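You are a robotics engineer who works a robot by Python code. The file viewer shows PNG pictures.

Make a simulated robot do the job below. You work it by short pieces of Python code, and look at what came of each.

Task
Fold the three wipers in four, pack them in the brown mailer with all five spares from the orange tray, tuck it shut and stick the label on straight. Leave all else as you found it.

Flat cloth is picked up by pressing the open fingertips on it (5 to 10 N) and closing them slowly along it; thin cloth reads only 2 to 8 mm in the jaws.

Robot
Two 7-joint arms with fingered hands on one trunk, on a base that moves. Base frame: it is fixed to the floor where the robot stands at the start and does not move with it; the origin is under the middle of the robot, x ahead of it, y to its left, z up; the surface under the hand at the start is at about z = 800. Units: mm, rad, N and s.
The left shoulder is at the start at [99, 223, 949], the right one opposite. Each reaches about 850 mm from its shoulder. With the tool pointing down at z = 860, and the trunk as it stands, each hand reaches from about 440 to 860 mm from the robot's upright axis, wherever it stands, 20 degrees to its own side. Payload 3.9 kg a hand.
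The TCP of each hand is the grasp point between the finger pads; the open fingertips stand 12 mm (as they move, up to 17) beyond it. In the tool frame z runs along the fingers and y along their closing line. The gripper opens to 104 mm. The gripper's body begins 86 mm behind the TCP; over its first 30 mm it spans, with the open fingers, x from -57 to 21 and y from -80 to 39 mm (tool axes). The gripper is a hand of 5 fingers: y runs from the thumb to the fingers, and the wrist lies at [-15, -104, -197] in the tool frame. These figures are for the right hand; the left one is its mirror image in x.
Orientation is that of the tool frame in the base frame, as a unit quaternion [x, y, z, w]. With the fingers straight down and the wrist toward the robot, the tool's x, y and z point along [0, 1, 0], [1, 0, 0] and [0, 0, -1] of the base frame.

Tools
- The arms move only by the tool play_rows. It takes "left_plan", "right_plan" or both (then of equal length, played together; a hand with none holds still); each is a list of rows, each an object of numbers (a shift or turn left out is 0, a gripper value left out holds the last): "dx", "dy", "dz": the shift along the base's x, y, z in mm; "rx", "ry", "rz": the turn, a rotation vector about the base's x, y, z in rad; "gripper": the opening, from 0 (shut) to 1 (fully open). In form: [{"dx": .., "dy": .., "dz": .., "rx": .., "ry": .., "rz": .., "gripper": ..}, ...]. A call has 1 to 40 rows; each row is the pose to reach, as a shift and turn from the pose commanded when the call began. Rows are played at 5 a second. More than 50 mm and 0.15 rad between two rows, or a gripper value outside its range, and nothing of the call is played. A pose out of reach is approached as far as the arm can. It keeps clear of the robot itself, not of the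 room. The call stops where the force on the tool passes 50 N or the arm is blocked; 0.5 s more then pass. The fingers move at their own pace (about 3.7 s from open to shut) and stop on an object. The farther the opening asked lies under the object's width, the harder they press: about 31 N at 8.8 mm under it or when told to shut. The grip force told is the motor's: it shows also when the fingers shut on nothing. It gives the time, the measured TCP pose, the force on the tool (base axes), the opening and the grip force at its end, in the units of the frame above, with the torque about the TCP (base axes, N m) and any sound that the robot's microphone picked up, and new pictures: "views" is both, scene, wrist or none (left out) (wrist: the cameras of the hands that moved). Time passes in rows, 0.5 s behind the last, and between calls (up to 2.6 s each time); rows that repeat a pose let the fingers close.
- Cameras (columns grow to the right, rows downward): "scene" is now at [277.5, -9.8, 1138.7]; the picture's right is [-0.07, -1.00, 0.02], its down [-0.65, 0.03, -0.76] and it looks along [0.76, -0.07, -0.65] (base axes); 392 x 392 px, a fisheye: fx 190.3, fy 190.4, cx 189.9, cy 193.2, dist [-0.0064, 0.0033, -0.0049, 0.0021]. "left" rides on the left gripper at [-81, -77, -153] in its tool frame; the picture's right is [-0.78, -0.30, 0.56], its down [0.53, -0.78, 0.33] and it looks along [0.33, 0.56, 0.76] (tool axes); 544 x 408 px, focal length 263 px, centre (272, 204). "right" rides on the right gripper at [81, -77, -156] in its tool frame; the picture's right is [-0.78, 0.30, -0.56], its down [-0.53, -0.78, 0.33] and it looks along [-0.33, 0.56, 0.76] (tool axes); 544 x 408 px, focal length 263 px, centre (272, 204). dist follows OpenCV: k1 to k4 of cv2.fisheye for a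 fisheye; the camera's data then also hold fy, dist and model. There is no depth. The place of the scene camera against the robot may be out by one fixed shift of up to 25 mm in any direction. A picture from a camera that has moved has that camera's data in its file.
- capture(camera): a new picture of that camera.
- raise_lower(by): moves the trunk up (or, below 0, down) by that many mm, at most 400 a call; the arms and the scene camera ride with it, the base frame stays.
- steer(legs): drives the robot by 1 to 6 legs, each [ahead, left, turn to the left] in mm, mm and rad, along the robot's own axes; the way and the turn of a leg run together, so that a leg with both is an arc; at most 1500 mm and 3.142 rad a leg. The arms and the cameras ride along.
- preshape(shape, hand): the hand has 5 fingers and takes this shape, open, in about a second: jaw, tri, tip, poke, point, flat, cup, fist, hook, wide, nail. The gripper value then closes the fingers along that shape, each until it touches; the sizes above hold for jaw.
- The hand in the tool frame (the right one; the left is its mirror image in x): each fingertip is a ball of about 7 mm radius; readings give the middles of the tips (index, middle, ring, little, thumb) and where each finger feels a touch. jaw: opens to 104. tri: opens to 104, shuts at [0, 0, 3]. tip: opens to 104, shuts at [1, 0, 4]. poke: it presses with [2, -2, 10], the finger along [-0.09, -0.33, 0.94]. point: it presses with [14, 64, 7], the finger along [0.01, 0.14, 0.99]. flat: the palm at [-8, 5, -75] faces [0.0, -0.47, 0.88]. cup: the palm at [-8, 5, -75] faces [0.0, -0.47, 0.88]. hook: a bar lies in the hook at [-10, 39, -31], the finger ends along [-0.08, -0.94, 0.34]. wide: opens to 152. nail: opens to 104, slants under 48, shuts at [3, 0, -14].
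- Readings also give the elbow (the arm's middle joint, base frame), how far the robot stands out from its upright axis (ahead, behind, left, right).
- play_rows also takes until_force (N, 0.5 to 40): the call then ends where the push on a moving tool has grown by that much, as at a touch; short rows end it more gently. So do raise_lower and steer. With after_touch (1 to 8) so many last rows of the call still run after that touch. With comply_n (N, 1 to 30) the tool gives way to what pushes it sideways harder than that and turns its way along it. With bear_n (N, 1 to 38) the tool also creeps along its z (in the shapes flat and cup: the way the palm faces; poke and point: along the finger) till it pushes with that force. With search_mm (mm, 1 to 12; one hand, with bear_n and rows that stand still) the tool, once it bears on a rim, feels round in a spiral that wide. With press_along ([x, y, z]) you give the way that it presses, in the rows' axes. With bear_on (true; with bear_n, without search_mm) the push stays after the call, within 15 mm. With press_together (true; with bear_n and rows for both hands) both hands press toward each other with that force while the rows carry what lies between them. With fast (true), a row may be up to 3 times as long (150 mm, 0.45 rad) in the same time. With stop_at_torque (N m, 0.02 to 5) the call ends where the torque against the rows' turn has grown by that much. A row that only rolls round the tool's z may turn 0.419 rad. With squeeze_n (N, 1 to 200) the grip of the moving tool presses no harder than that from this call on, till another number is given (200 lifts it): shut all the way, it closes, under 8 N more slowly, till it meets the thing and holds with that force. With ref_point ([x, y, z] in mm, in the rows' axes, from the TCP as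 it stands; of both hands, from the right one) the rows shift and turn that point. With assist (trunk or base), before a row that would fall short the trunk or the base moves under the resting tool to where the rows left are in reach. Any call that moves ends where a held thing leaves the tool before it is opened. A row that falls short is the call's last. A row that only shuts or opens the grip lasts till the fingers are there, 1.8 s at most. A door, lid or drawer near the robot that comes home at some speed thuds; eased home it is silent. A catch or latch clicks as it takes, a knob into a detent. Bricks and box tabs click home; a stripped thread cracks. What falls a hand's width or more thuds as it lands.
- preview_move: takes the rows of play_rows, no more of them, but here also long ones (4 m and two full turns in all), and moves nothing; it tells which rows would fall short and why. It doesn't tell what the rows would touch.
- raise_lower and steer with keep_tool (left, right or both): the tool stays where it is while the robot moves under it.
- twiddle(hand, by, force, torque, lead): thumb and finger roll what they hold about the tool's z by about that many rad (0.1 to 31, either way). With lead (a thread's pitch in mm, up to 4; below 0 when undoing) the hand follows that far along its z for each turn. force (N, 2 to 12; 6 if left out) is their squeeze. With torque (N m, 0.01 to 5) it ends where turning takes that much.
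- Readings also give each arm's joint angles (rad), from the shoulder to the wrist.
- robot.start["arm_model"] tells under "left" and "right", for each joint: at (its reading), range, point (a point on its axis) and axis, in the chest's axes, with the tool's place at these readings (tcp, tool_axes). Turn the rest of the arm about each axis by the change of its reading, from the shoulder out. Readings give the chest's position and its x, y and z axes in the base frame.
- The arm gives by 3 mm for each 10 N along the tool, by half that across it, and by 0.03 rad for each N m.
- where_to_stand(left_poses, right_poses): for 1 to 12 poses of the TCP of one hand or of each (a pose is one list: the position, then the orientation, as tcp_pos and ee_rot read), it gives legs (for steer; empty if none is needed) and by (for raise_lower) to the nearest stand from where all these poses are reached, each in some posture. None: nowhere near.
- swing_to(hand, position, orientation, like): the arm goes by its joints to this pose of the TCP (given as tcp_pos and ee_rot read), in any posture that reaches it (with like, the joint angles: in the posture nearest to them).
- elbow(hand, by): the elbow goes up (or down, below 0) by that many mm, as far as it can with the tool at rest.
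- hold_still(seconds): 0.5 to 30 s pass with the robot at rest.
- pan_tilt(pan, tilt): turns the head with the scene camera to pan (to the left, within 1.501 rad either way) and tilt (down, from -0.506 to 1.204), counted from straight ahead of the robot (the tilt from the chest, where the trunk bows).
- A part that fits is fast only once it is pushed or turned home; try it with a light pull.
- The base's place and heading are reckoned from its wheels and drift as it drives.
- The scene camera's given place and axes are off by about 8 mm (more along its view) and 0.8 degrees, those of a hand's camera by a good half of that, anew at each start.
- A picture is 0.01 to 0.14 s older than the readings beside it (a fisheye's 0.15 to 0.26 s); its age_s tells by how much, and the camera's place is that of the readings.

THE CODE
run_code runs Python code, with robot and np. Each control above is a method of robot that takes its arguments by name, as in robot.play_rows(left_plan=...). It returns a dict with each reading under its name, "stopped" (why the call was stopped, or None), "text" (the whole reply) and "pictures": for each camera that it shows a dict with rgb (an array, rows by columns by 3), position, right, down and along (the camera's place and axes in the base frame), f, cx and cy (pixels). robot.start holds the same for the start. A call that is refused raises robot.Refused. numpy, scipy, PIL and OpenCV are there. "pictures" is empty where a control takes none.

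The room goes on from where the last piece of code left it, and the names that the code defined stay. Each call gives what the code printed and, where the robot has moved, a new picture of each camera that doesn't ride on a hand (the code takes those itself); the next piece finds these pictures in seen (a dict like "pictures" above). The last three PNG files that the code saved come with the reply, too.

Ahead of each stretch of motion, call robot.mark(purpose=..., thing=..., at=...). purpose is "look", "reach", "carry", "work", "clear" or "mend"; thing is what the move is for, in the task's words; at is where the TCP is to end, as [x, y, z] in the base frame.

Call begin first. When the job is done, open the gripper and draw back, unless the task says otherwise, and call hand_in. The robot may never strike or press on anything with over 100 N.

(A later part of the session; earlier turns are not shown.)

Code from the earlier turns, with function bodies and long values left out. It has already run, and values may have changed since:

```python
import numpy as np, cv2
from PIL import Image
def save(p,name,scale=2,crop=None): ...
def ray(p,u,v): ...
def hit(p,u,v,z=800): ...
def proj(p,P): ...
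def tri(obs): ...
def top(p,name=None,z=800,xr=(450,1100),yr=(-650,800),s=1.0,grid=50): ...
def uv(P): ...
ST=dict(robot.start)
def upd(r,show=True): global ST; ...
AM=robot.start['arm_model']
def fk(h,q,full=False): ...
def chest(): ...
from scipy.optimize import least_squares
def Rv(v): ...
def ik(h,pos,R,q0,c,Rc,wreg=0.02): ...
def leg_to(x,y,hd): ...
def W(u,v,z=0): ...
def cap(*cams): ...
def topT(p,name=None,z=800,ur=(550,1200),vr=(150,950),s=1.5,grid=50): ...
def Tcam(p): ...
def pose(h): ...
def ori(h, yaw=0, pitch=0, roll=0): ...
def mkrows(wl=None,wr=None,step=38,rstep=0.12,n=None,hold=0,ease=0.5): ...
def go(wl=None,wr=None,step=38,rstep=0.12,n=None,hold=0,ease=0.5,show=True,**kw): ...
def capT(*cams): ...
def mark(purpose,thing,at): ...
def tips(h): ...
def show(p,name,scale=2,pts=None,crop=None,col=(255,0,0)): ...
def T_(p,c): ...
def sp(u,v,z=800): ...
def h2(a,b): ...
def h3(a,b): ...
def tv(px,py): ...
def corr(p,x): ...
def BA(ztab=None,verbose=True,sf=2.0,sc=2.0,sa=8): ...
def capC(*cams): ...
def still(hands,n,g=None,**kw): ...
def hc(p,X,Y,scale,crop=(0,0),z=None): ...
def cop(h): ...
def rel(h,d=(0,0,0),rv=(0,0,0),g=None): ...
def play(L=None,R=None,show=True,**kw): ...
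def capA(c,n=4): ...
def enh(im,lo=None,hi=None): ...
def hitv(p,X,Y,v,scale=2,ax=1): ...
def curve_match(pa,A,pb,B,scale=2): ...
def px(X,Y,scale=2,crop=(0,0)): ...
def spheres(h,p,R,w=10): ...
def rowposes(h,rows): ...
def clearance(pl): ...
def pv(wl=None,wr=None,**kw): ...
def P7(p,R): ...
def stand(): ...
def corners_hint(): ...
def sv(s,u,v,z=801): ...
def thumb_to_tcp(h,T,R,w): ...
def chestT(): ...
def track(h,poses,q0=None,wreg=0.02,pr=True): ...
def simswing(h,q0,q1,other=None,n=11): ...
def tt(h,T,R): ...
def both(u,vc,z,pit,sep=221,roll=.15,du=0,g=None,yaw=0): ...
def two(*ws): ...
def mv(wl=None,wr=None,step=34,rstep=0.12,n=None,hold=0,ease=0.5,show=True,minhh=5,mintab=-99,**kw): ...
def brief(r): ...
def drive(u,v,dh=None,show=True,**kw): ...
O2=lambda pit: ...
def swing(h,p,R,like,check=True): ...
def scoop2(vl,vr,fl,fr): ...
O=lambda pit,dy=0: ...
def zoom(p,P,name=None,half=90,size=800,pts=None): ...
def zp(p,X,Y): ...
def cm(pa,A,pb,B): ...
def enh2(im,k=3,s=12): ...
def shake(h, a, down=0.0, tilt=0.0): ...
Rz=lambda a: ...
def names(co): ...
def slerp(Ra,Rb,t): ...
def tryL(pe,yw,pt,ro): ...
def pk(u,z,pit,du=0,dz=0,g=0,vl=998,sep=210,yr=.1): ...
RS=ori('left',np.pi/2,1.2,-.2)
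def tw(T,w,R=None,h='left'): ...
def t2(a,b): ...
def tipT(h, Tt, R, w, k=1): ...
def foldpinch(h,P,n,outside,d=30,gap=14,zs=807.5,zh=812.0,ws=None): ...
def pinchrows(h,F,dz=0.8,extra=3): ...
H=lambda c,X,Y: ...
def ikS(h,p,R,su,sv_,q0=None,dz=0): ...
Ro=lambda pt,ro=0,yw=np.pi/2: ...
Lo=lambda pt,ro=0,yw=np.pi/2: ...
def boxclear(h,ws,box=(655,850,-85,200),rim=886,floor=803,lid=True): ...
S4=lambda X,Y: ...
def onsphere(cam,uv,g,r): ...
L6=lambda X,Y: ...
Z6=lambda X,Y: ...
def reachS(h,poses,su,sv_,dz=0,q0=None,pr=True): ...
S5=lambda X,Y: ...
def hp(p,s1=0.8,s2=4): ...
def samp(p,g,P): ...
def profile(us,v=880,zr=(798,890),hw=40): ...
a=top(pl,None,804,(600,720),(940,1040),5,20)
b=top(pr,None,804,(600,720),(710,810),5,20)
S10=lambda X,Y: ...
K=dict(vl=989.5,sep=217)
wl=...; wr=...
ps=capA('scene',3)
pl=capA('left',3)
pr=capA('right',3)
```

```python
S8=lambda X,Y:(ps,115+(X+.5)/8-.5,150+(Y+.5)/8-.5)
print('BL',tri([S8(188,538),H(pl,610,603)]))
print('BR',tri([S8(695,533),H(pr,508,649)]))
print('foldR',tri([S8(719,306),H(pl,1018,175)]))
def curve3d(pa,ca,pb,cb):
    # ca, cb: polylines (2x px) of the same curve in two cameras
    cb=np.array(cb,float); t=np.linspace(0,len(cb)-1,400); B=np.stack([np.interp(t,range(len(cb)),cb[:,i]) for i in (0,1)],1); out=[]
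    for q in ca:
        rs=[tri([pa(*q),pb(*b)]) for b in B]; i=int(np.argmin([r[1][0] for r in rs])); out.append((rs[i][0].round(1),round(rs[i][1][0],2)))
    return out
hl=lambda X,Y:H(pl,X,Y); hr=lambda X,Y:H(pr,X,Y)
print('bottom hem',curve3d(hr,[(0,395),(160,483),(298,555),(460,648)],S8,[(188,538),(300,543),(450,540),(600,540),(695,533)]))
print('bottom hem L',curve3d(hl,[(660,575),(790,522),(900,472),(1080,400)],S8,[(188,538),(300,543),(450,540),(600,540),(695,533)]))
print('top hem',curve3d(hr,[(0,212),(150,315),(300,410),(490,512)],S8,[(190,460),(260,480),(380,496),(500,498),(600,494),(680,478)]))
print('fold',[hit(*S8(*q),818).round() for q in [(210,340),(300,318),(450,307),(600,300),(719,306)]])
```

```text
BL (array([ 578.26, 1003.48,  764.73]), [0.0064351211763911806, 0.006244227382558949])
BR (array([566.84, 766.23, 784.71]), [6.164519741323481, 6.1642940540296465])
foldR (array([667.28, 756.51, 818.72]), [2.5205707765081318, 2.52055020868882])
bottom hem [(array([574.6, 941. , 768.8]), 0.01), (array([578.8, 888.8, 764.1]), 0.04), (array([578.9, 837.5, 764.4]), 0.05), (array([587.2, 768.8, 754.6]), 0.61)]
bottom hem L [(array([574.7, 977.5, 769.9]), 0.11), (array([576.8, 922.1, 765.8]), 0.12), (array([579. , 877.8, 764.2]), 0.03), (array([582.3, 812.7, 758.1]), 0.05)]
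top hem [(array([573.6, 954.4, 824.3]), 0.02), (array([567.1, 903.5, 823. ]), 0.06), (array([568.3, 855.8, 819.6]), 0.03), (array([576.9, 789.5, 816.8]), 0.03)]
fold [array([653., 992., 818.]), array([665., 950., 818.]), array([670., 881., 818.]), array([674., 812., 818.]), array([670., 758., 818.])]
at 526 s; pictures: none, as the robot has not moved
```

```python
K=dict(vl=989.5,sep=216.5)
wl,wr=two(pk(596,856,.62,du=16,dz=-9,**K),pk(636,890,.48,du=9,dz=-17,**K),pk(692,908,.3,du=-2,dz=-18,**K),pk(740,902,.18,du=-10,dz=-15,**K),pk(773,897,.15,du=-12,dz=-14,**K))
mark('mend','pink wiper',(773,989,897))
mv(wl,wr,step=24,rstep=.09)
ps=capA('scene',4); pl=capA('left',6); pr=capA('right',6)
show(ps,'s.png',10,crop=(125,145,225,235))
pf=profile(range(667,765,12),zr=(798,875)); print(pf)
```

```text
11 rows hand-hand (56, 10, 0, 0)  table (np.float64(15.6), 0, 'right', 16)
t=529.2 stopped=None
 L uvz[772.55 989.38 895.9 ] z^[0.15, -0.15, -0.98] y^[0.99, -0.0, 0.15] F[-0.07 -0.21 -0.3 ] w=0.0 g=31.1 q=[1.7, 0.6, -2.0, 1.5, 0.8, -0.6, 1.4]
 R uvz[761.99 772.82 882.1 ] z^[0.13, 0.17, -0.98] y^[0.98, 0.1, 0.15] F[ 0.61 -0.    0.3 ] w=0.0 g=31.5 q=[1.1, 0.4, -1.2, 1.4, 0.6, -1.0, 1.0]
[(667, (-1, 0, 0)), (679, (0.93, 807.0, 0.25)), (691, (0.89, 810.0, 0.25)), (703, (0.82, 815.0, 0.5)), (715, (0.67, 822.0, 0.5)), (727, (0.62, 828.0, 0.5)), (739, (0.72, 834.0, 0.5)), (751, (0.71, 843.0, 0.8)), (763, (0.89, 872.0, 0))]
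at 531 s; pictures: scene, s.png
```

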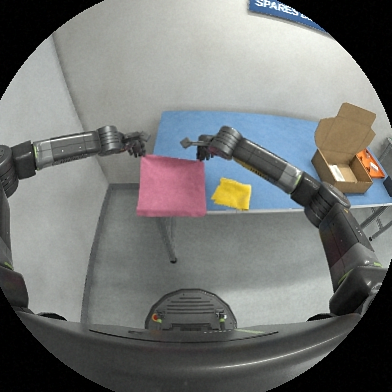

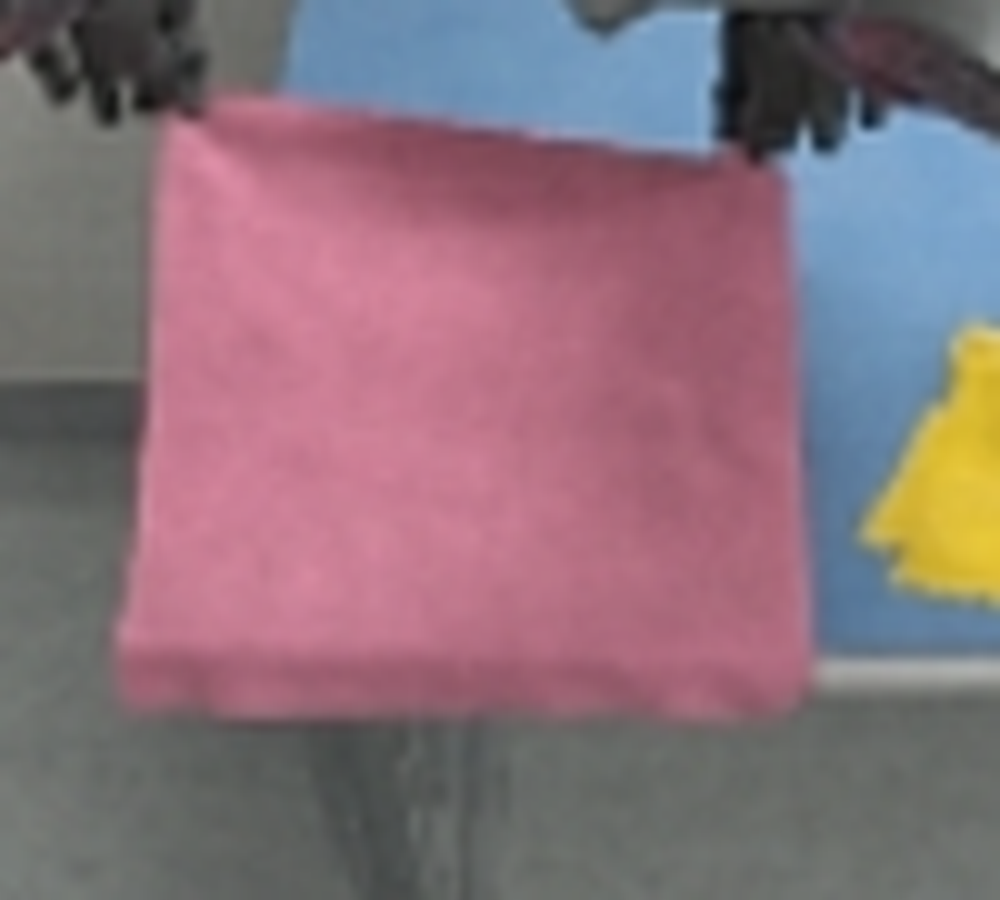

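```python
K=dict(vl=989.5,sep=217)
wl,wr=two(pk(735,905,.2,du=-8,dz=-17,**K),pk(694,914,.3,du=-2,dz=-19,**K),pk(634,893,.5,du=9,dz=-17,**K),pk(594,855,.65,du=15,dz=-9,**K),pk(568,820,.7,du=16,dz=2,**K))
mark('work','pink wiper',(568,989,820))
mv(wl,wr,step=22,rstep=.08)
ps=capA('scene',3); pl=capA('left',3); pr=capA('right',3)
show(ps,'s.png',8,crop=(115,150,235,250)); show(pr,'r.png',2); show(pl,'l.png',2)
```

```text
13 rows hand-hand (57, 0, 0, 0)  table (np.float64(6.2), 12, 'right', 16)
t=534.8 stopped=None
 L uvz[568.27 989.64 821.3 ] z^[0.64, -0.15, -0.76] y^[0.77, 0.0, 0.64] F[-0.09  0.59  0.3 ] w=0.0 g=31.6 q=[1.1, 0.9, -2.1, 2.1, -0.7, -1.3, 2.2]
 R uvz[583.42 772.52 822.6 ] z^[0.62, 0.21, -0.76] y^[0.76, 0.08, 0.65] F[ 0.53 -0.12 -0.1 ] w=0.0 g=30.4 q=[0.5, 0.6, -1.4, 2.0, -0.7, -1.1, 1.6]
at 536 s; pictures: scene, s.png, r.png, l.png
```

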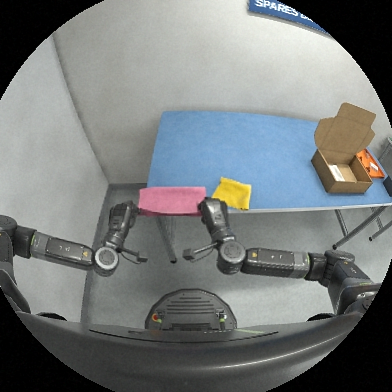

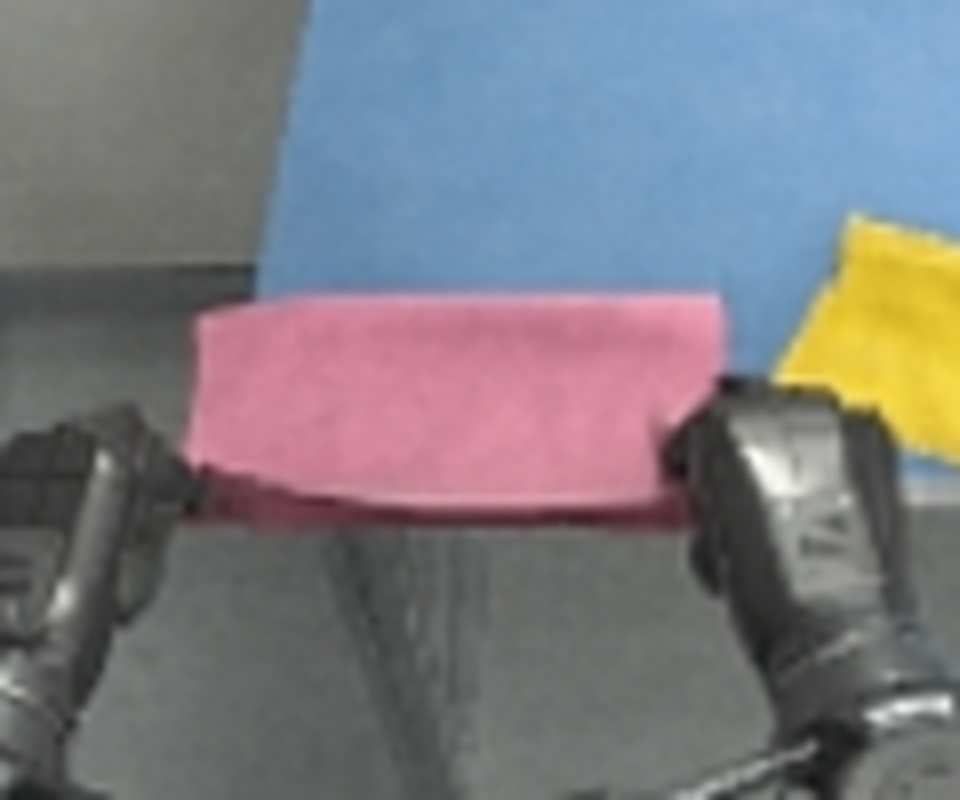

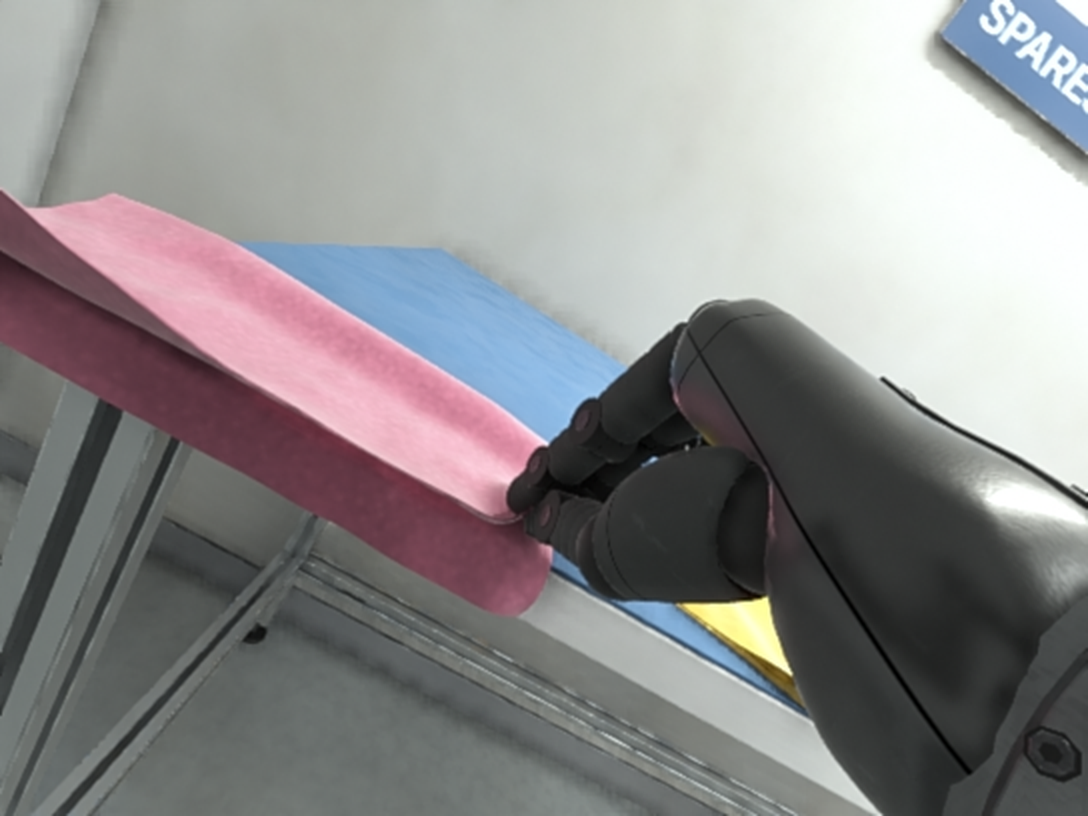

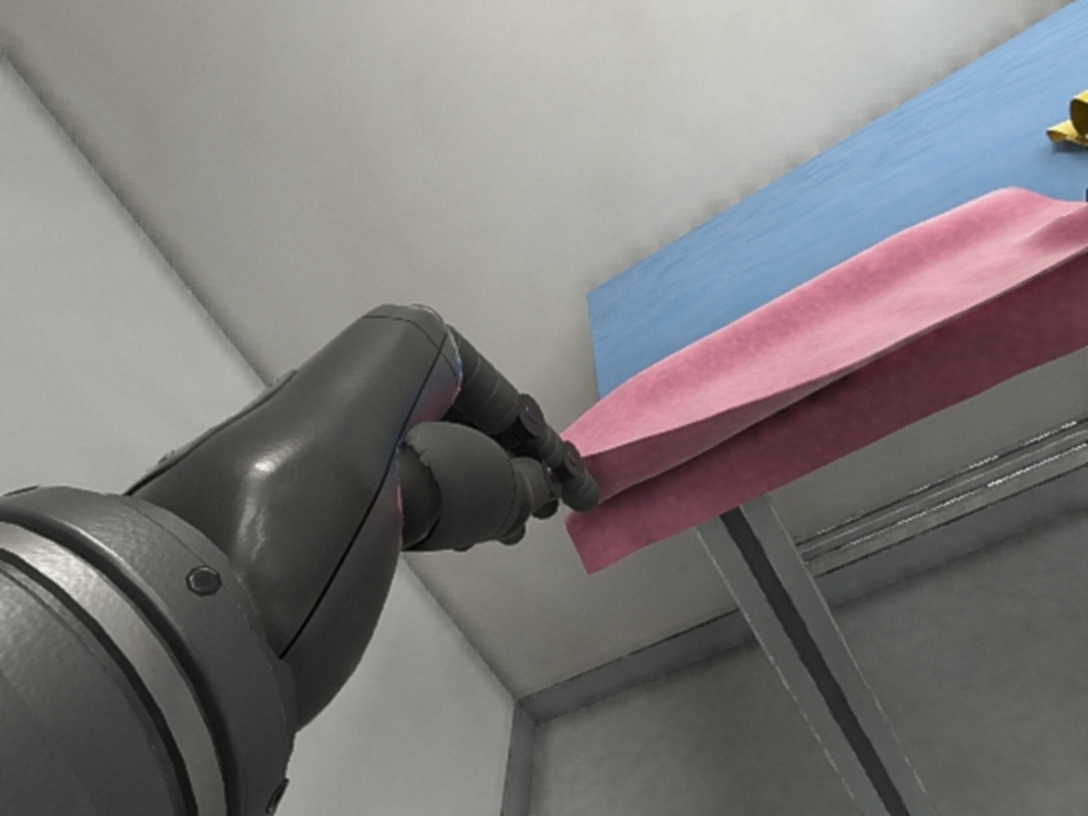

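```python
bh=[(190,522),(300,530),(450,526),(600,525),(692,528)]
print('BL',tri([S8(190,522),H(pl,589,573)]))
print('bottom hem',curve3d(hr,[(0,342),(180,441),(320,514),(500,613)],S8,bh))
print('bottom hem L',curve3d(hl,[(680,530),(770,494),(900,435),(1080,348)],S8,bh))
th_=[(195,463),(260,478),(380,502),(500,507),(600,504),(680,485)]
print('top hem',curve3d(hr,[(0,190),(150,310),(300,415),(490,518)],S8,th_))
print('top hem L',curve3d(hl,[(590,456),(720,413),(860,367),(1000,295)],S8,th_))
print('fold',[hit(*S8(*q),818).round() for q in [(200,316),(300,297),(450,295),(600,295),(719,295)]])
```

```text
BL (array([ 577.92, 1001.33,  779.76]), [2.478438695821475, 2.4792391272145196])
bottom hem [(array([574.4, 948.5, 781. ]), 0.12), (array([577.9, 889.2, 778.2]), 0.14), (array([578. , 837.5, 779.3]), 0.1), (array([570.9, 769.6, 785.9]), 3.33)]
bottom hem L [(array([574.4, 960.1, 782.3]), 0.15), (array([576.8, 922.5, 778.1]), 0.12), (array([580.3, 870.2, 775. ]), 0.13), (array([579.4, 806.8, 776.7]), 0.1)]
top hem [(array([575.7, 961.7, 825.2]), 0.1), (array([565.5, 905.5, 821.1]), 0.13), (array([566.6, 855.4, 815.2]), 0.11), (array([577. , 787. , 811.2]), 0.09)]
top hem L [(array([577.9, 976. , 827.4]), 0.09), (array([569.3, 925. , 822.2]), 0.17), (array([568.4, 877.2, 814. ]), 0.11), (array([567.4, 831.6, 815. ]), 0.07)]
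fold [array([667., 999., 818.]), array([677., 952., 818.]), array([678., 881., 818.]), array([677., 812., 818.]), array([677., 758., 818.])]
at 536 s; pictures: none, as the robot has not moved
```

```python
mark('work','pink wiper',(558,989,814))
wl,wr=two(pk(558,814,.7,du=16,dz=4,**K))
mv(wl,wr,n=3)
mark('clear','pink wiper',(535,1030,835))
still(['left','right'],3,g=20,show=False)
wl=[((548,1000,814),ori('left',.05,.7,.15),24),((535,1030,835),ori('left',.25,.75,.1),30)]
wr=[((560,763,817),ori('right',.1,.7,.15),24),((530,745,838),ori('right',.1,.7,.15),30)]
mv(wl,wr,step=14)
ps=capA('scene',3); pl=capA('left',3); pr=capA('right',3)
show(ps,'s.png',8,crop=(115,150,235,250)); show(pr,'r.png',2); show(pl,'l.png',2)
```

```text
3 rows hand-hand (61, 0, 0, 0)  table (np.float64(6.4), 0, 'right', 16)
t=536.9 stopped=None
 L uvz[557.99 989.32 813.9 ] z^[0.64, -0.15, -0.76] y^[0.76, 0.0, 0.64] F[-0.04  0.9   0.2 ] w=0.0 g=31.2 q=[1.0, 0.9, -2.1, 2.1, -0.8, -1.3, 2.2]
 R uvz[573.5  772.46 817.6 ] z^[0.62, 0.21, -0.75] y^[0.76, 0.07, 0.65] F[ 0.81  0.64 -0.7 ] w=0.0 g=31.5 q=[0.5, 0.6, -1.4, 2.0, -0.8, -1.1, 1.7]
5 rows hand-hand (76, 0, 0, 0)  table (np.float64(17.4), 0, 'right', 13)
t=540.7 stopped=None
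 L uvz[ 533.95 1030.25  834.8 ] z^[0.63, -0.26, -0.73] y^[0.71, -0.19, 0.68] F[-0.11  0.69  0.2 ] w=28.6 g=0.1 q=[1.1, 1.2, -2.1, 2.2, -1.1, -1.0, 2.3]
 R uvz[529.54 744.59 837.6 ] z^[0.62, 0.21, -0.76] y^[0.76, 0.08, 0.64] F[ 0.46  0.28 -0.4 ] w=29.2 g=0.1 q=[0.5, 0.7, -1.4, 2.2, -0.8, -1.2, 1.6]
at 541 s; pictures: scene, s.png, r.png, l.png
```

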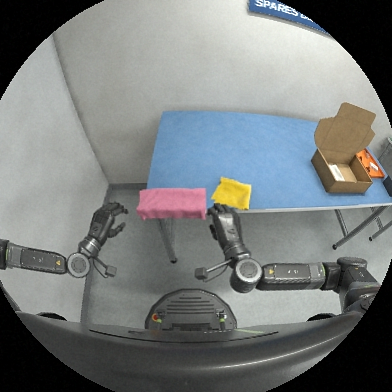

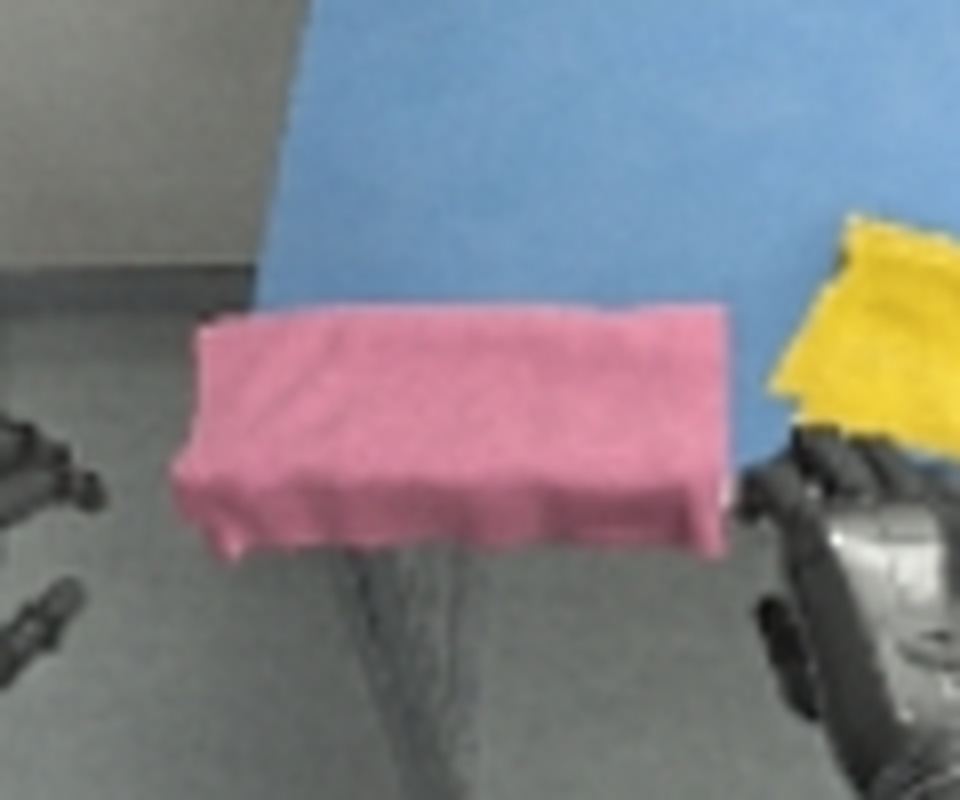

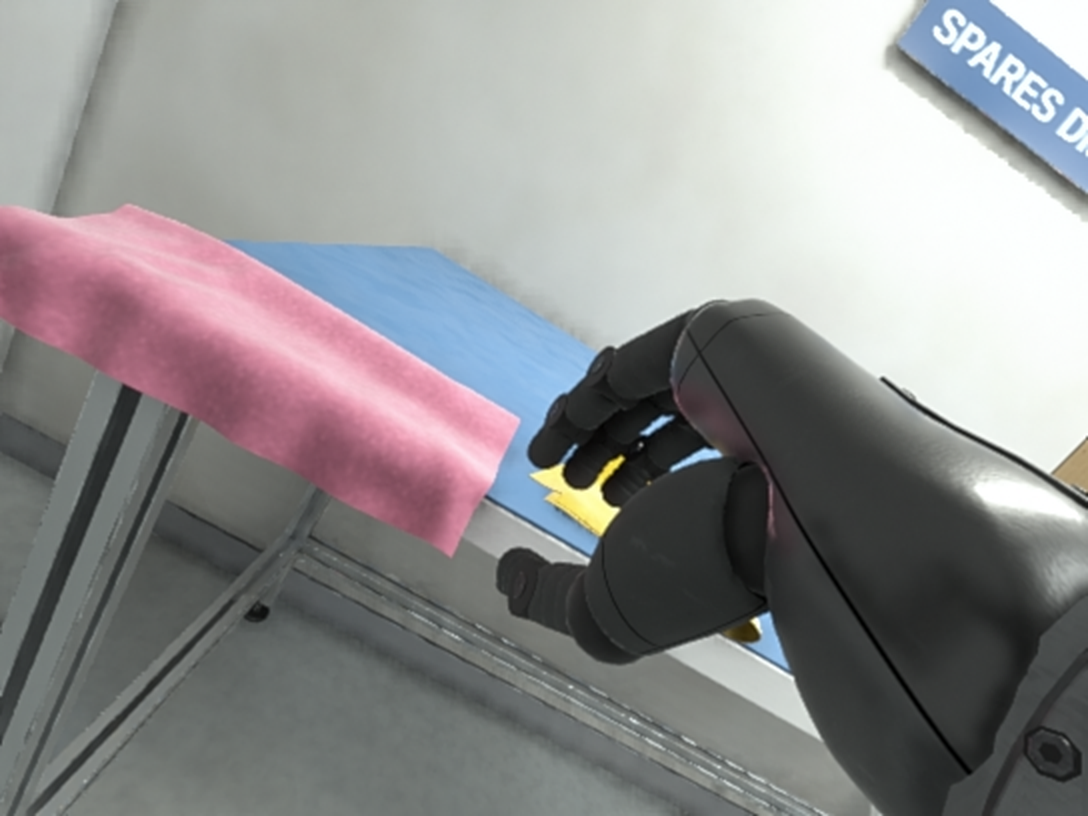

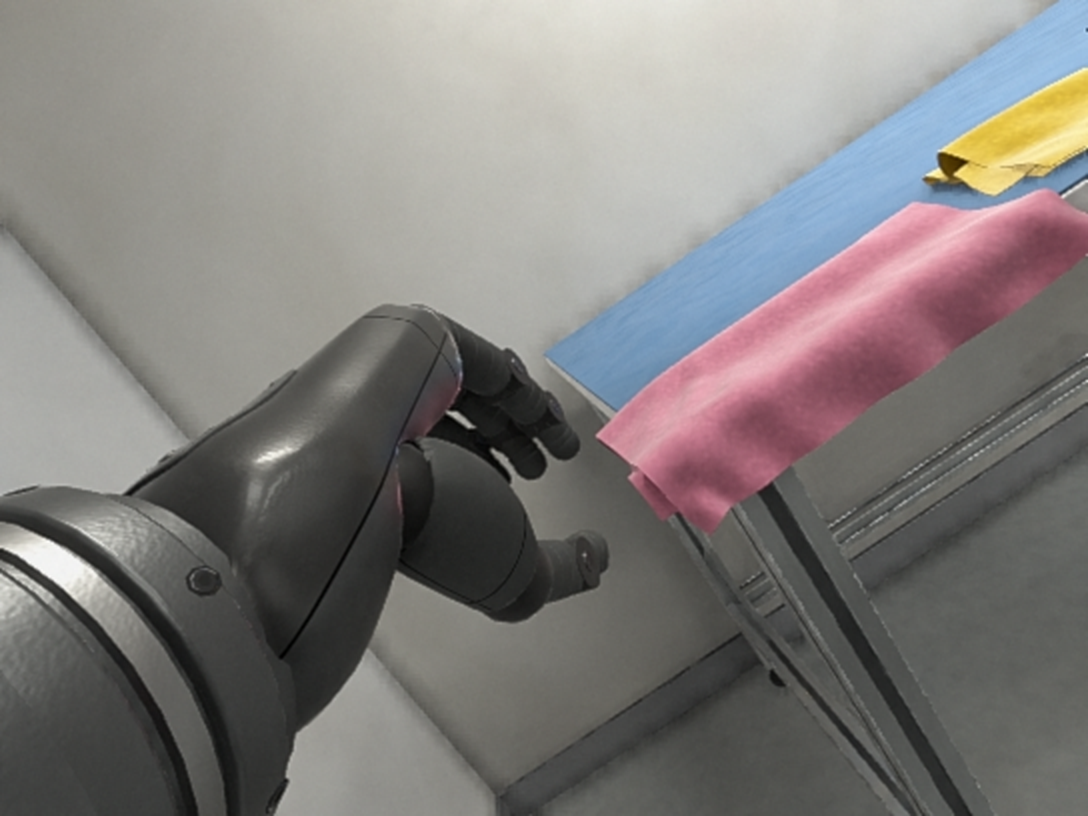

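```python
print('TL',tri([S8(235,560),H(pl,710,532)]))
print('TR',tri([S8(725,556),H(pr,452,557)]))
th_=[(235,560),(250,545),(350,547),(420,540),(500,547),(600,542),(725,556)]
print('top hem',curve3d(hr,[(90,366),(190,412),(320,487)],S8,th_))
print('top hem L',curve3d(hl,[(790,466),(870,408),(1000,322)],S8,th_))
print('foldL',tri([S8(198,328),H(pl,596,436)]),'foldR',tri([S8(725,306),H(pr,519,420),H(pl,915,202)]))
print('bottom bend L',tri([S8(173,465),H(pl,629,477)]), 'bottom corner',tri([S8(185,518),H(pl,665,520)]))
show(pl,'l.png',8,crop=(285,195,385,280))
```

```text
TL (array([570.58, 983.91, 761.49]), [4.036082351380884, 4.03612762845287])
TR (array([560.43, 758.05, 780.62]), [0.3027938829709712, 0.30308624596173905])
top hem [(array([571.7, 929.5, 768.9]), 0.09), (array([573.3, 886.4, 771.8]), 0.09), (array([572.9, 823.2, 770.8]), 0.05)]
top hem L [(array([571.9, 937.9, 768.6]), 0.06), (array([575.4, 889.1, 768.2]), 0.07), (array([575.2, 814.6, 767.5]), 0.04)]
foldL (array([ 668.2 , 1003.06,  805.7 ]), [0.5983262565505076, 0.5983342360549256]) foldR (array([668.81, 754.37, 815.49]), [2.0226742807160276, 0.8052201395284887, 2.0543880214563948])
bottom bend L (array([ 594.75, 1004.02,  800.72]), [0.1355601405183735, 0.13617232987026695]) bottom corner (array([ 580.86, 1001.85,  777.18]), [0.28281348515946747, 0.2833078560596257])
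at 541 s; pictures: l.png
```

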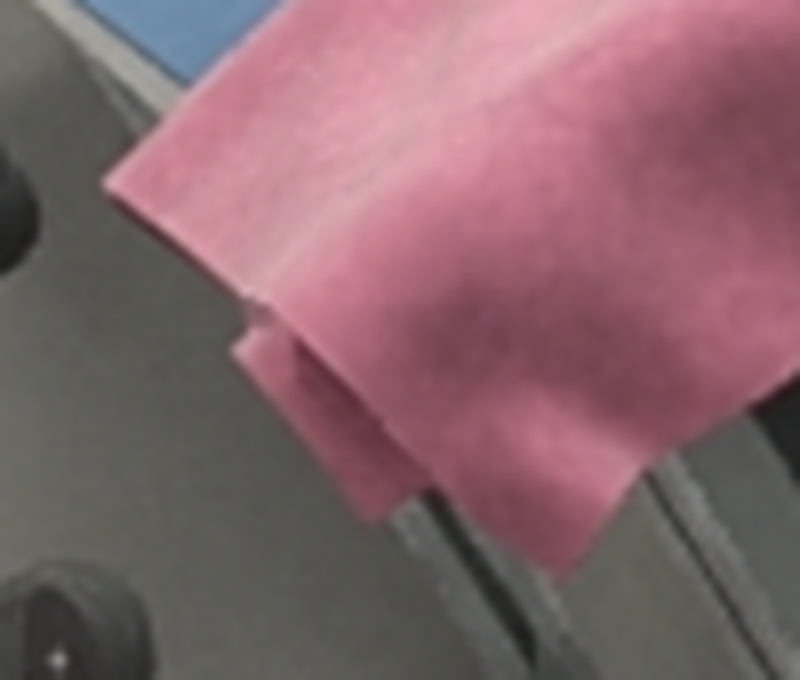

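```python
uS=618
wl=[((560,1062,822),ori('left',.8,.95,0),50),tw((uS-8,1045,764),50),tw((uS,1005,763),50),tw((uS,989,766),50),tw((uS,989.5,778),50),tw((uS,992,790),50)]
Ry=ori('right',0,.1,.1); Rr0=pose('right')[1]
wr=[((525,705,860),slerp(Rr0,Ry,.25),60),((540,620,900),slerp(Rr0,Ry,.7),90),((556,570,915),slerp(Rr0,Ry,.92),104),((560,558,918),Ry,104),((560,557,918),Ry,104),((560,556,918),Ry,104)]
for w in wl: print(w[0])
track('left',wl)
pv(wl,wr,step=22,rstep=.1)
```

```text
(560, 1062, 822)
[ 609.4  1035.96  795.36]
[617.4  995.96 794.36]
[617.4  979.96 797.36]
[617.4  980.46 809.36]
[617.4  982.96 821.36]
0 [1.41, 1.04, -2.57, 1.68, -1.8, -1.15, 3.0] e=1,0.06 elbow [ 322. 1317. 1128.]
1 [1.24, 0.7, -2.57, 1.12, -1.98, -1.53, 3.0] e=12,0.49 elbow [ 389. 1243. 1071.]
2 [1.25, 0.64, -2.57, 1.15, -1.93, -1.49, 3.0] e=11,0.45 elbow [ 403. 1225. 1069.]
3 [1.26, 0.61, -2.57, 1.17, -1.92, -1.47, 3.0] e=11,0.43 elbow [ 408. 1220. 1071.]
4 [1.29, 0.63, -2.57, 1.2, -1.92, -1.47, 3.0] e=10,0.43 elbow [ 408. 1225. 1079.]
5 [1.32, 0.65, -2.57, 1.24, -1.93, -1.46, 3.0] e=10,0.43 elbow [ 406. 1231. 1087.]
19 rows: left hand would fall short: row 7, 8, 9, 10, 11, 12, 13, 14, 15, 16, 17, 18, 19 (row 7: joint 3, 7 at its end (1 is at the shoulder); short by 7.0 mm and 0.087 rad; another posture of the arm reaches the last pose; with assist the robot looks for a place from which the rows are in reach) || hand-hand (185, 0, 0, 0)  table (np.float64(32.9), 16, 'left', 12)
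at 541 s; pictures: scene
```

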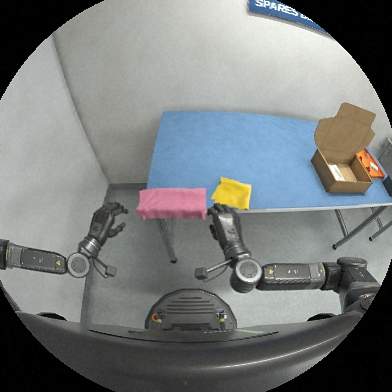

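```python
def simjoint(h,p,R,like,w=50,pr=True):
    c,Rc=chestT(); q,e,er,m=ik(h,np.array(p,float),R,np.array(like,float),c,Rc); q0=np.array(ST[h+'_joint angles']); print(q.round(2),round(e,1)); out=[]
    for t in np.linspace(0,1,11):
        pp,RR_=fk(h,q0+(q-q0)*t); P=c+Rc@pp; a,ra=spheres(h,P,Rc@RR_,w)
        lo=np.array([565,-520,755]); hi=np.array([1272,1005,822]); d=np.linalg.norm(np.maximum(0,np.maximum(lo-a,a-hi)),axis=1)-ra
        if pr: print(round(t,1),P.round(),'clear',d.min().round())
    return q
pS=tw((uS-4,1050,770),50)
q=simjoint('left',pS[0],RS,[0.8,0.5,-1.18,0.5,0,1.7,0.85])
track('left',wl[2:],q0=q)
```

```text
[ 0.8   0.47 -1.11  0.25 -0.1   1.85  0.87] 0.3
0.0 [ 532. 1031.  836.] clear 30.0
0.1 [ 561. 1036.  775.] clear 5.0
0.2 [ 585. 1045.  729.] clear 4.0
0.3 [ 604. 1052.  697.] clear 11.0
0.4 [ 618. 1054.  680.] clear 20.0
0.5 [ 628. 1049.  677.] clear 19.0
0.6 [ 633. 1040.  687.] clear 11.0
0.7 [ 636. 1030.  709.] clear -7.0
0.8 [ 635. 1025.  738.] clear -8.0
0.9 [ 628. 1028.  771.] clear -7.0
1.0 [ 613. 1041.  802.] clear 13.0
0 [0.75, 0.47, -1.1, 0.43, -0.1, 1.7, 0.85] e=0,0.00 elbow [ 361. 1172.  958.]
1 [0.73, 0.49, -1.09, 0.54, -0.1, 1.62, 0.85] e=0,0.00 elbow [ 354. 1179.  956.]
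2 [0.72, 0.54, -1.08, 0.64, -0.1, 1.56, 0.87] e=0,0.00 elbow [ 346. 1193.  960.]
3 [0.71, 0.58, -1.06, 0.73, -0.1, 1.52, 0.89] e=0,0.00 elbow [ 341. 1205.  964.]
at 541 s; pictures: none, as the robot has not moved
```

```python
for P,R in [((570,1085,870),ori('left',1.3,1.1,-.1)),((560,1075,850),ori('left',1.2,1.1,-.1)),((545,1070,860),ori('left',1.0,1.0,0))]:
    q=simjoint('left',P,R,[0.7,0.9,-1.2,1.2,0,1.1,0.85])
    track('left',[tw((uS-6,1040,768),50)]+wl[2:3],q0=q)
```

```text
[ 0.49  1.04 -0.94  1.24  0.03  1.26  0.91] 0.0
0.0 [ 532. 1031.  836.] clear 30.0
0.1 [ 541. 1035.  794.] clear 6.0
0.2 [ 545. 1039.  760.] clear 5.0
0.3 [ 546. 1042.  737.] clear 4.0
0.4 [ 546. 1042.  725.] clear 2.0
0.5 [ 547. 1040.  725.] clear -0.0
0.6 [ 549. 1038.  736.] clear 0.0
0.7 [ 554. 1038.  758.] clear -2.0
0.8 [ 560. 1044.  789.] clear 5.0
0.9 [ 567. 1059.  828.] clear 34.0
1.0 [ 570. 1085.  870.] clear 84.0
0 [0.77, 0.49, -1.09, 0.35, -0.11, 1.79, 0.87] e=0,0.00 elbow [ 362. 1179.  964.]
1 [0.75, 0.47, -1.09, 0.43, -0.11, 1.7, 0.85] e=0,0.00 elbow [ 361. 1172.  958.]
[ 0.37  1.05 -0.9   1.34  0.1   1.14  0.79] 0.0
0.0 [ 532. 1031.  836.] clear 30.0
0.1 [ 537. 1034.  793.] clear 6.0
0.2 [ 537. 1037.  758.] clear 5.0
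0.3 [ 535. 1038.  733.] clear 4.0
0.4 [ 531. 1036.  720.] clear 3.0
0.5 [ 529. 1032.  717.] clear 5.0
0.6 [ 530. 1028.  726.] clear 2.0
0.7 [ 535. 1027.  746.] clear -3.0
0.8 [ 543. 1032.  774.] clear 2.0
0.9 [ 552. 1048.  810.] clear 16.0
1.0 [ 560. 1075.  850.] clear 67.0
0 [0.77, 0.49, -1.09, 0.35, -0.1, 1.79, 0.86] e=0,0.00 elbow [ 362. 1179.  964.]
1 [0.75, 0.47, -1.09, 0.43, -0.11, 1.7, 0.85] e=0,0.00 elbow [ 361. 1172.  958.]
[ 0.3   1.2  -0.92  1.6   0.26  0.89  0.69] 0.0
0.0 [ 532. 1031.  836.] clear 30.0
0.1 [ 531. 1038.  795.] clear 11.0
0.2 [ 525. 1043.  763.] clear 17.0
0.3 [ 517. 1045.  740.] clear 21.0
0.4 [ 508. 1043.  727.] clear 26.0
0.5 [ 502. 1039.  726.] clear 26.0
0.6 [ 501. 1035.  735.] clear 25.0
0.7 [ 506. 1033.  753.] clear 22.0
0.8 [ 516. 1036.  782.] clear 20.0
0.9 [ 530. 1048.  818.] clear 26.0
1.0 [ 545. 1070.  860.] clear 71.0
0 [0.77, 0.49, -1.11, 0.35, -0.09, 1.79, 0.86] e=0,0.00 elbow [ 362. 1179.  964.]
1 [0.75, 0.47, -1.1, 0.43, -0.1, 1.7, 0.85] e=0,0.00 elbow [ 361. 1172.  958.]
at 541 s; pictures: none, as the robot has not moved
```

```python
def wristpath(h,qa,qb,Ps,ts):
    c,Rc=chestT(); out=[]; rg=np.array(AM[h]['range'])
    for t,P in zip(ts,Ps):
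        qn=qa+(qb-qa)*t
        def f(a):
            q=np.r_[a,qn[4:]]; pp,_=fk(h,q); return np.r_[(c+Rc@pp-P)/10,0.5*(a-qn[:4])]
        s=least_squares(f,qn[:4],bounds=(rg[:4,0],rg[:4,1])); q=np.r_[s.x,qn[4:]]; pp,R=fk(h,q); out.append((c+Rc@pp,Rc@R,q))
    return out
c,Rc=chestT(); qa=np.array(ST['left_joint angles']); Pb=np.array([585,1062,815.]); Rb=ori('left',1.4,1.15,-.15)
qb=ik('left',Pb,Rb,np.array([.7,.8,-1.1,1,0,1.3,.85]),c,Rc)[0]; print(qa.round(2),qb.round(2))
ts=np.linspace(0,1,9)[1:]; P0=pose('left')[0]
Ps=[P0+(Pb-P0)*t+np.array([-25,22,0])*np.sin(np.pi*t) for t in ts]
wp=wristpath('left',qa,qb,Ps,ts)
for P,R,q in wp:
    a,ra=spheres('left',P,R,50); lo=np.array([565,-520,755]); hi=np.array([1272,1005,822]); d=np.linalg.norm(np.maximum(0,np.maximum(lo-a,a-hi)),axis=1)-ra
    print(P.round(),q.round(2),R[:,2].round(2),R[:,1].round(2),d.min().round())
wl=[(P,R,50) for P,R,q in wp]+[tw((uS-3,1035,765),50),tw((uS,1005,763),50)]
pv(wl,None,step=22,rstep=.1)
```

```text
[ 1.09  1.2  -2.12  2.15 -1.1  -1.    2.3 ] [ 0.57  0.8  -0.99  0.9  -0.04  1.46  0.86]
[ 531. 1043.  832.] [ 1.06  1.3  -1.95  2.18 -0.97 -0.7   2.12] [ 0.52 -0.22 -0.82] [ 0.75 -0.34  0.57] 27.0
[ 529. 1054.  830.] [ 1.02  1.37 -1.79  2.15 -0.84 -0.39  1.94] [ 0.42 -0.21 -0.88] [ 0.73 -0.5   0.47] 28.0
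[ 530. 1062.  827.] [ 0.96  1.39 -1.64  2.06 -0.71 -0.08  1.76] [ 0.33 -0.22 -0.92] [ 0.65 -0.65  0.4 ] 31.0
[ 535. 1068.  825.] [ 0.9   1.36 -1.49  1.93 -0.57  0.23  1.58] [ 0.26 -0.28 -0.93] [ 0.53 -0.76  0.38] 32.0
[ 543. 1070.  822.] [ 0.82  1.29 -1.36  1.74 -0.44  0.54  1.4 ] [ 0.19 -0.39 -0.9 ] [ 0.4  -0.8   0.43] 32.0
[ 555. 1070.  820.] [ 0.73  1.17 -1.23  1.5  -0.31  0.84  1.22] [ 0.16 -0.55 -0.82] [ 0.28 -0.77  0.57] 31.0
[ 569. 1066.  817.] [ 0.63  1.01 -1.11  1.22 -0.18  1.15  1.04] [ 0.19 -0.73 -0.66] [ 0.18 -0.64  0.75] 33.0
[ 585. 1062.  815.] [ 0.57  0.8  -0.99  0.9  -0.04  1.46  0.86] [ 0.3  -0.86 -0.4 ] [ 0.07 -0.4   0.91] 36.0
24 rows: every row is in reach || hand-hand (173, 0, 0, 0)  table (np.float64(45.0), 23, 'left', 12)
at 541 s; pictures: scene
```

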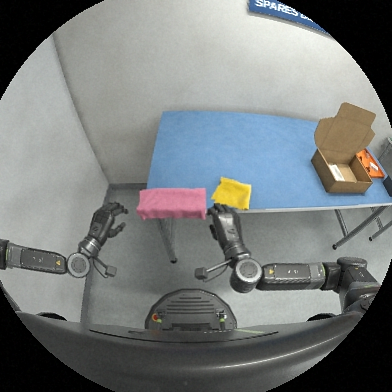

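```python
Rr0=pose('right')[1]; Pr0=pose('right')[0]; Ry=ori('right',0,.1,.1)
wr=[]
for t in np.linspace(0,1,11)[1:]:
    s_=1-(1-t)**1.6
    wr.append((Pr0+(np.array([560,556,918])-Pr0)*s_+np.array([-10,0,14])*np.sin(np.pi*s_),slerp(Rr0,Ry,s_),104))
mark('reach','pink wiper',wl[-1][0])
mv(wl,wr,step=22,rstep=.1)
ps=capA('scene',3); pl=capA('left',3); pr=capA('right',3)
show(ps,'s.png',8,crop=(115,150,235,250)); show(pl,'l.png',2); show(pr,'r.png',2); print(tips('left').round(1))
```

```text
24 rows hand-hand (180, 0, 0, 0)  table (np.float64(45.0), 23, 'left', 12)
t=547.6 stopped=None
 L uvz[618.34 995.69 794.8 ] z^[0.19, -0.91, -0.36] y^[0.0, -0.36, 0.93] F[ 0.46  0.28 -0.2 ] w=48.8 g=0.0 q=[0.7, 0.5, -0.9, 0.5, -0.2, 1.7, 0.9]
 R uvz[560.55 556.33 918.  ] z^[0.09, 0.1, -0.99] y^[1.0, -0.0, 0.09] F[ 0.47 -0.43  0.2 ] w=103.7 g=0.0 q=[0.9, 1.3, -1.1, 2.3, 0.7, -1.1, 1.2]
[[ 613.1  979.3  822.4]
 [ 629.7  982.9  823.8]
 [ 646.   987.7  827.2]
 [ 657.7 1002.4  833.7]
 [ 618.9 1004.7  762.7]]
at 548 s; pictures: scene, s.png, l.png, r.png
```

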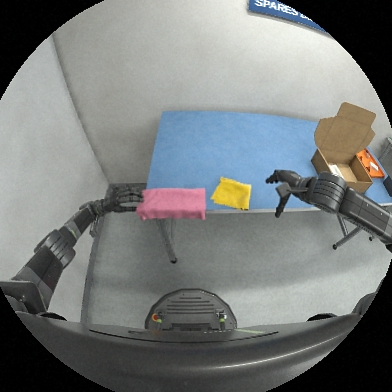

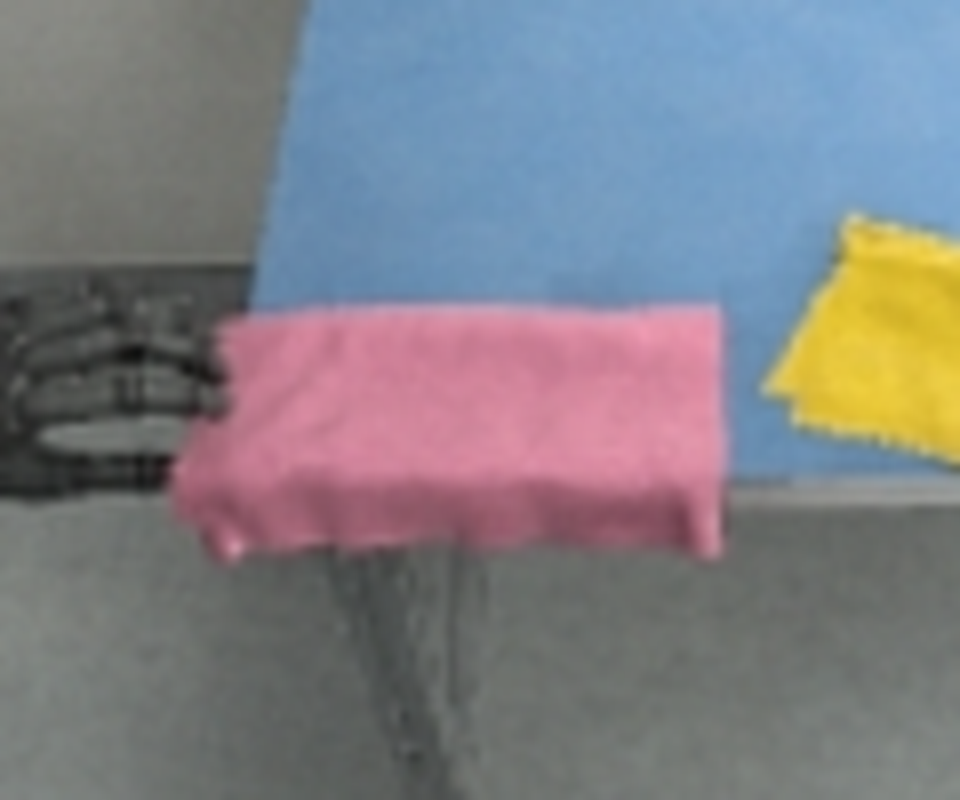

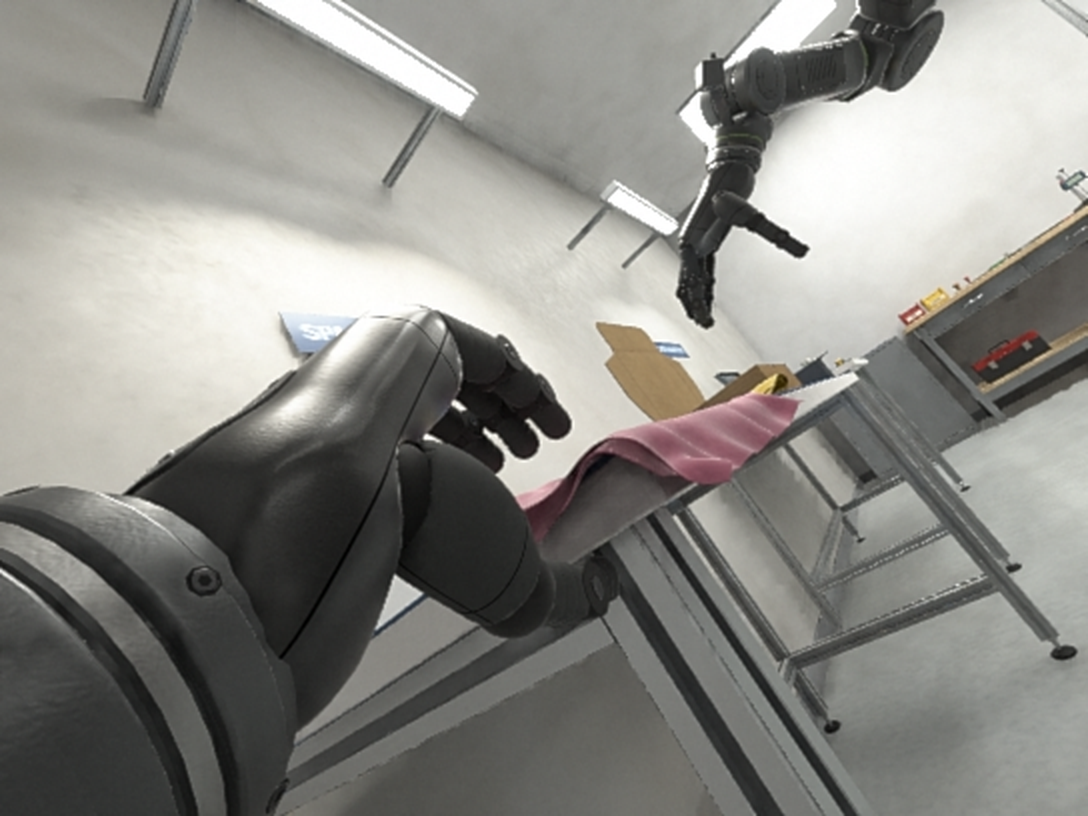

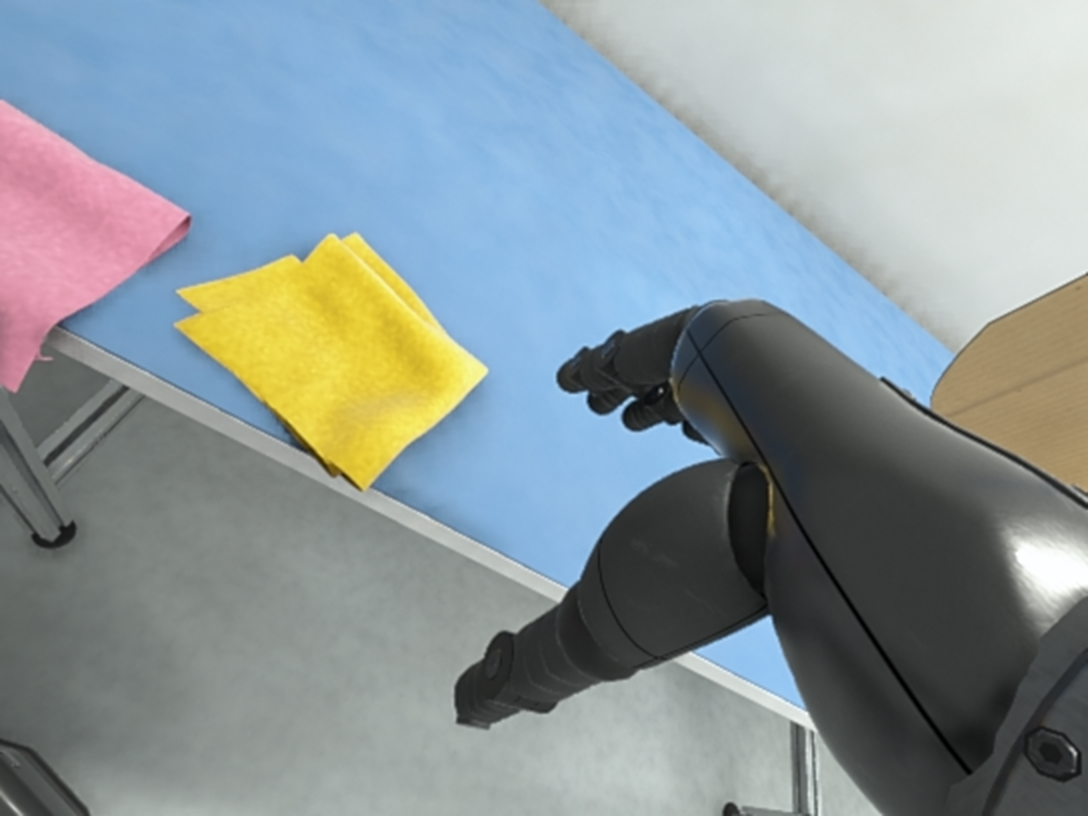

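```python
mark('reach','pink wiper',(617,985,810))
mv([tw((uS,990,766),50),tw((uS,990,778),50),tw((uS,992.5,790),50)],None,step=10,show=False)
play([rel('left',(0,0.25*i,-1.1*i),g=0) for i in range(1,11)],None)
ps=capA('scene',3); pl=capA('left',3)
show(ps,'s.png',8,crop=(115,150,235,250)); show(pl,'l.png',5,crop=(210,170,410,320)); print(tips('left').round(1))
```

```text
t=551.4 stopped=None
 L uvz[616.89 986.96 810.6 ] z^[0.2, -0.91, -0.36] y^[-0.0, -0.36, 0.93] F[-1.04  1.45  0.2 ] w=0.0 g=17.3 q=[0.7, 0.5, -0.9, 0.7, -0.2, 1.6, 0.9]
 R uvz[560.3  556.59 918.1 ] z^[0.09, 0.1, -0.99] y^[1.0, -0.0, 0.09] F[ 0.49 -0.53  0.2 ] w=103.7 g=0.0 q=[0.9, 1.3, -1.1, 2.3, 0.7, -1.1, 1.2]
  > left_touch: [-, -, -, -, [-2.2, -10.0, 10.9]]
[[ 614.5  980.7  812.9]
 [ 629.3  984.3  811.1]
 [ 643.7  992.6  812.9]
 [ 656.4 1005.3  819.1]
 [ 618.9  986.5  801.6]]
at 552 s; pictures: scene, s.png, l.png
```

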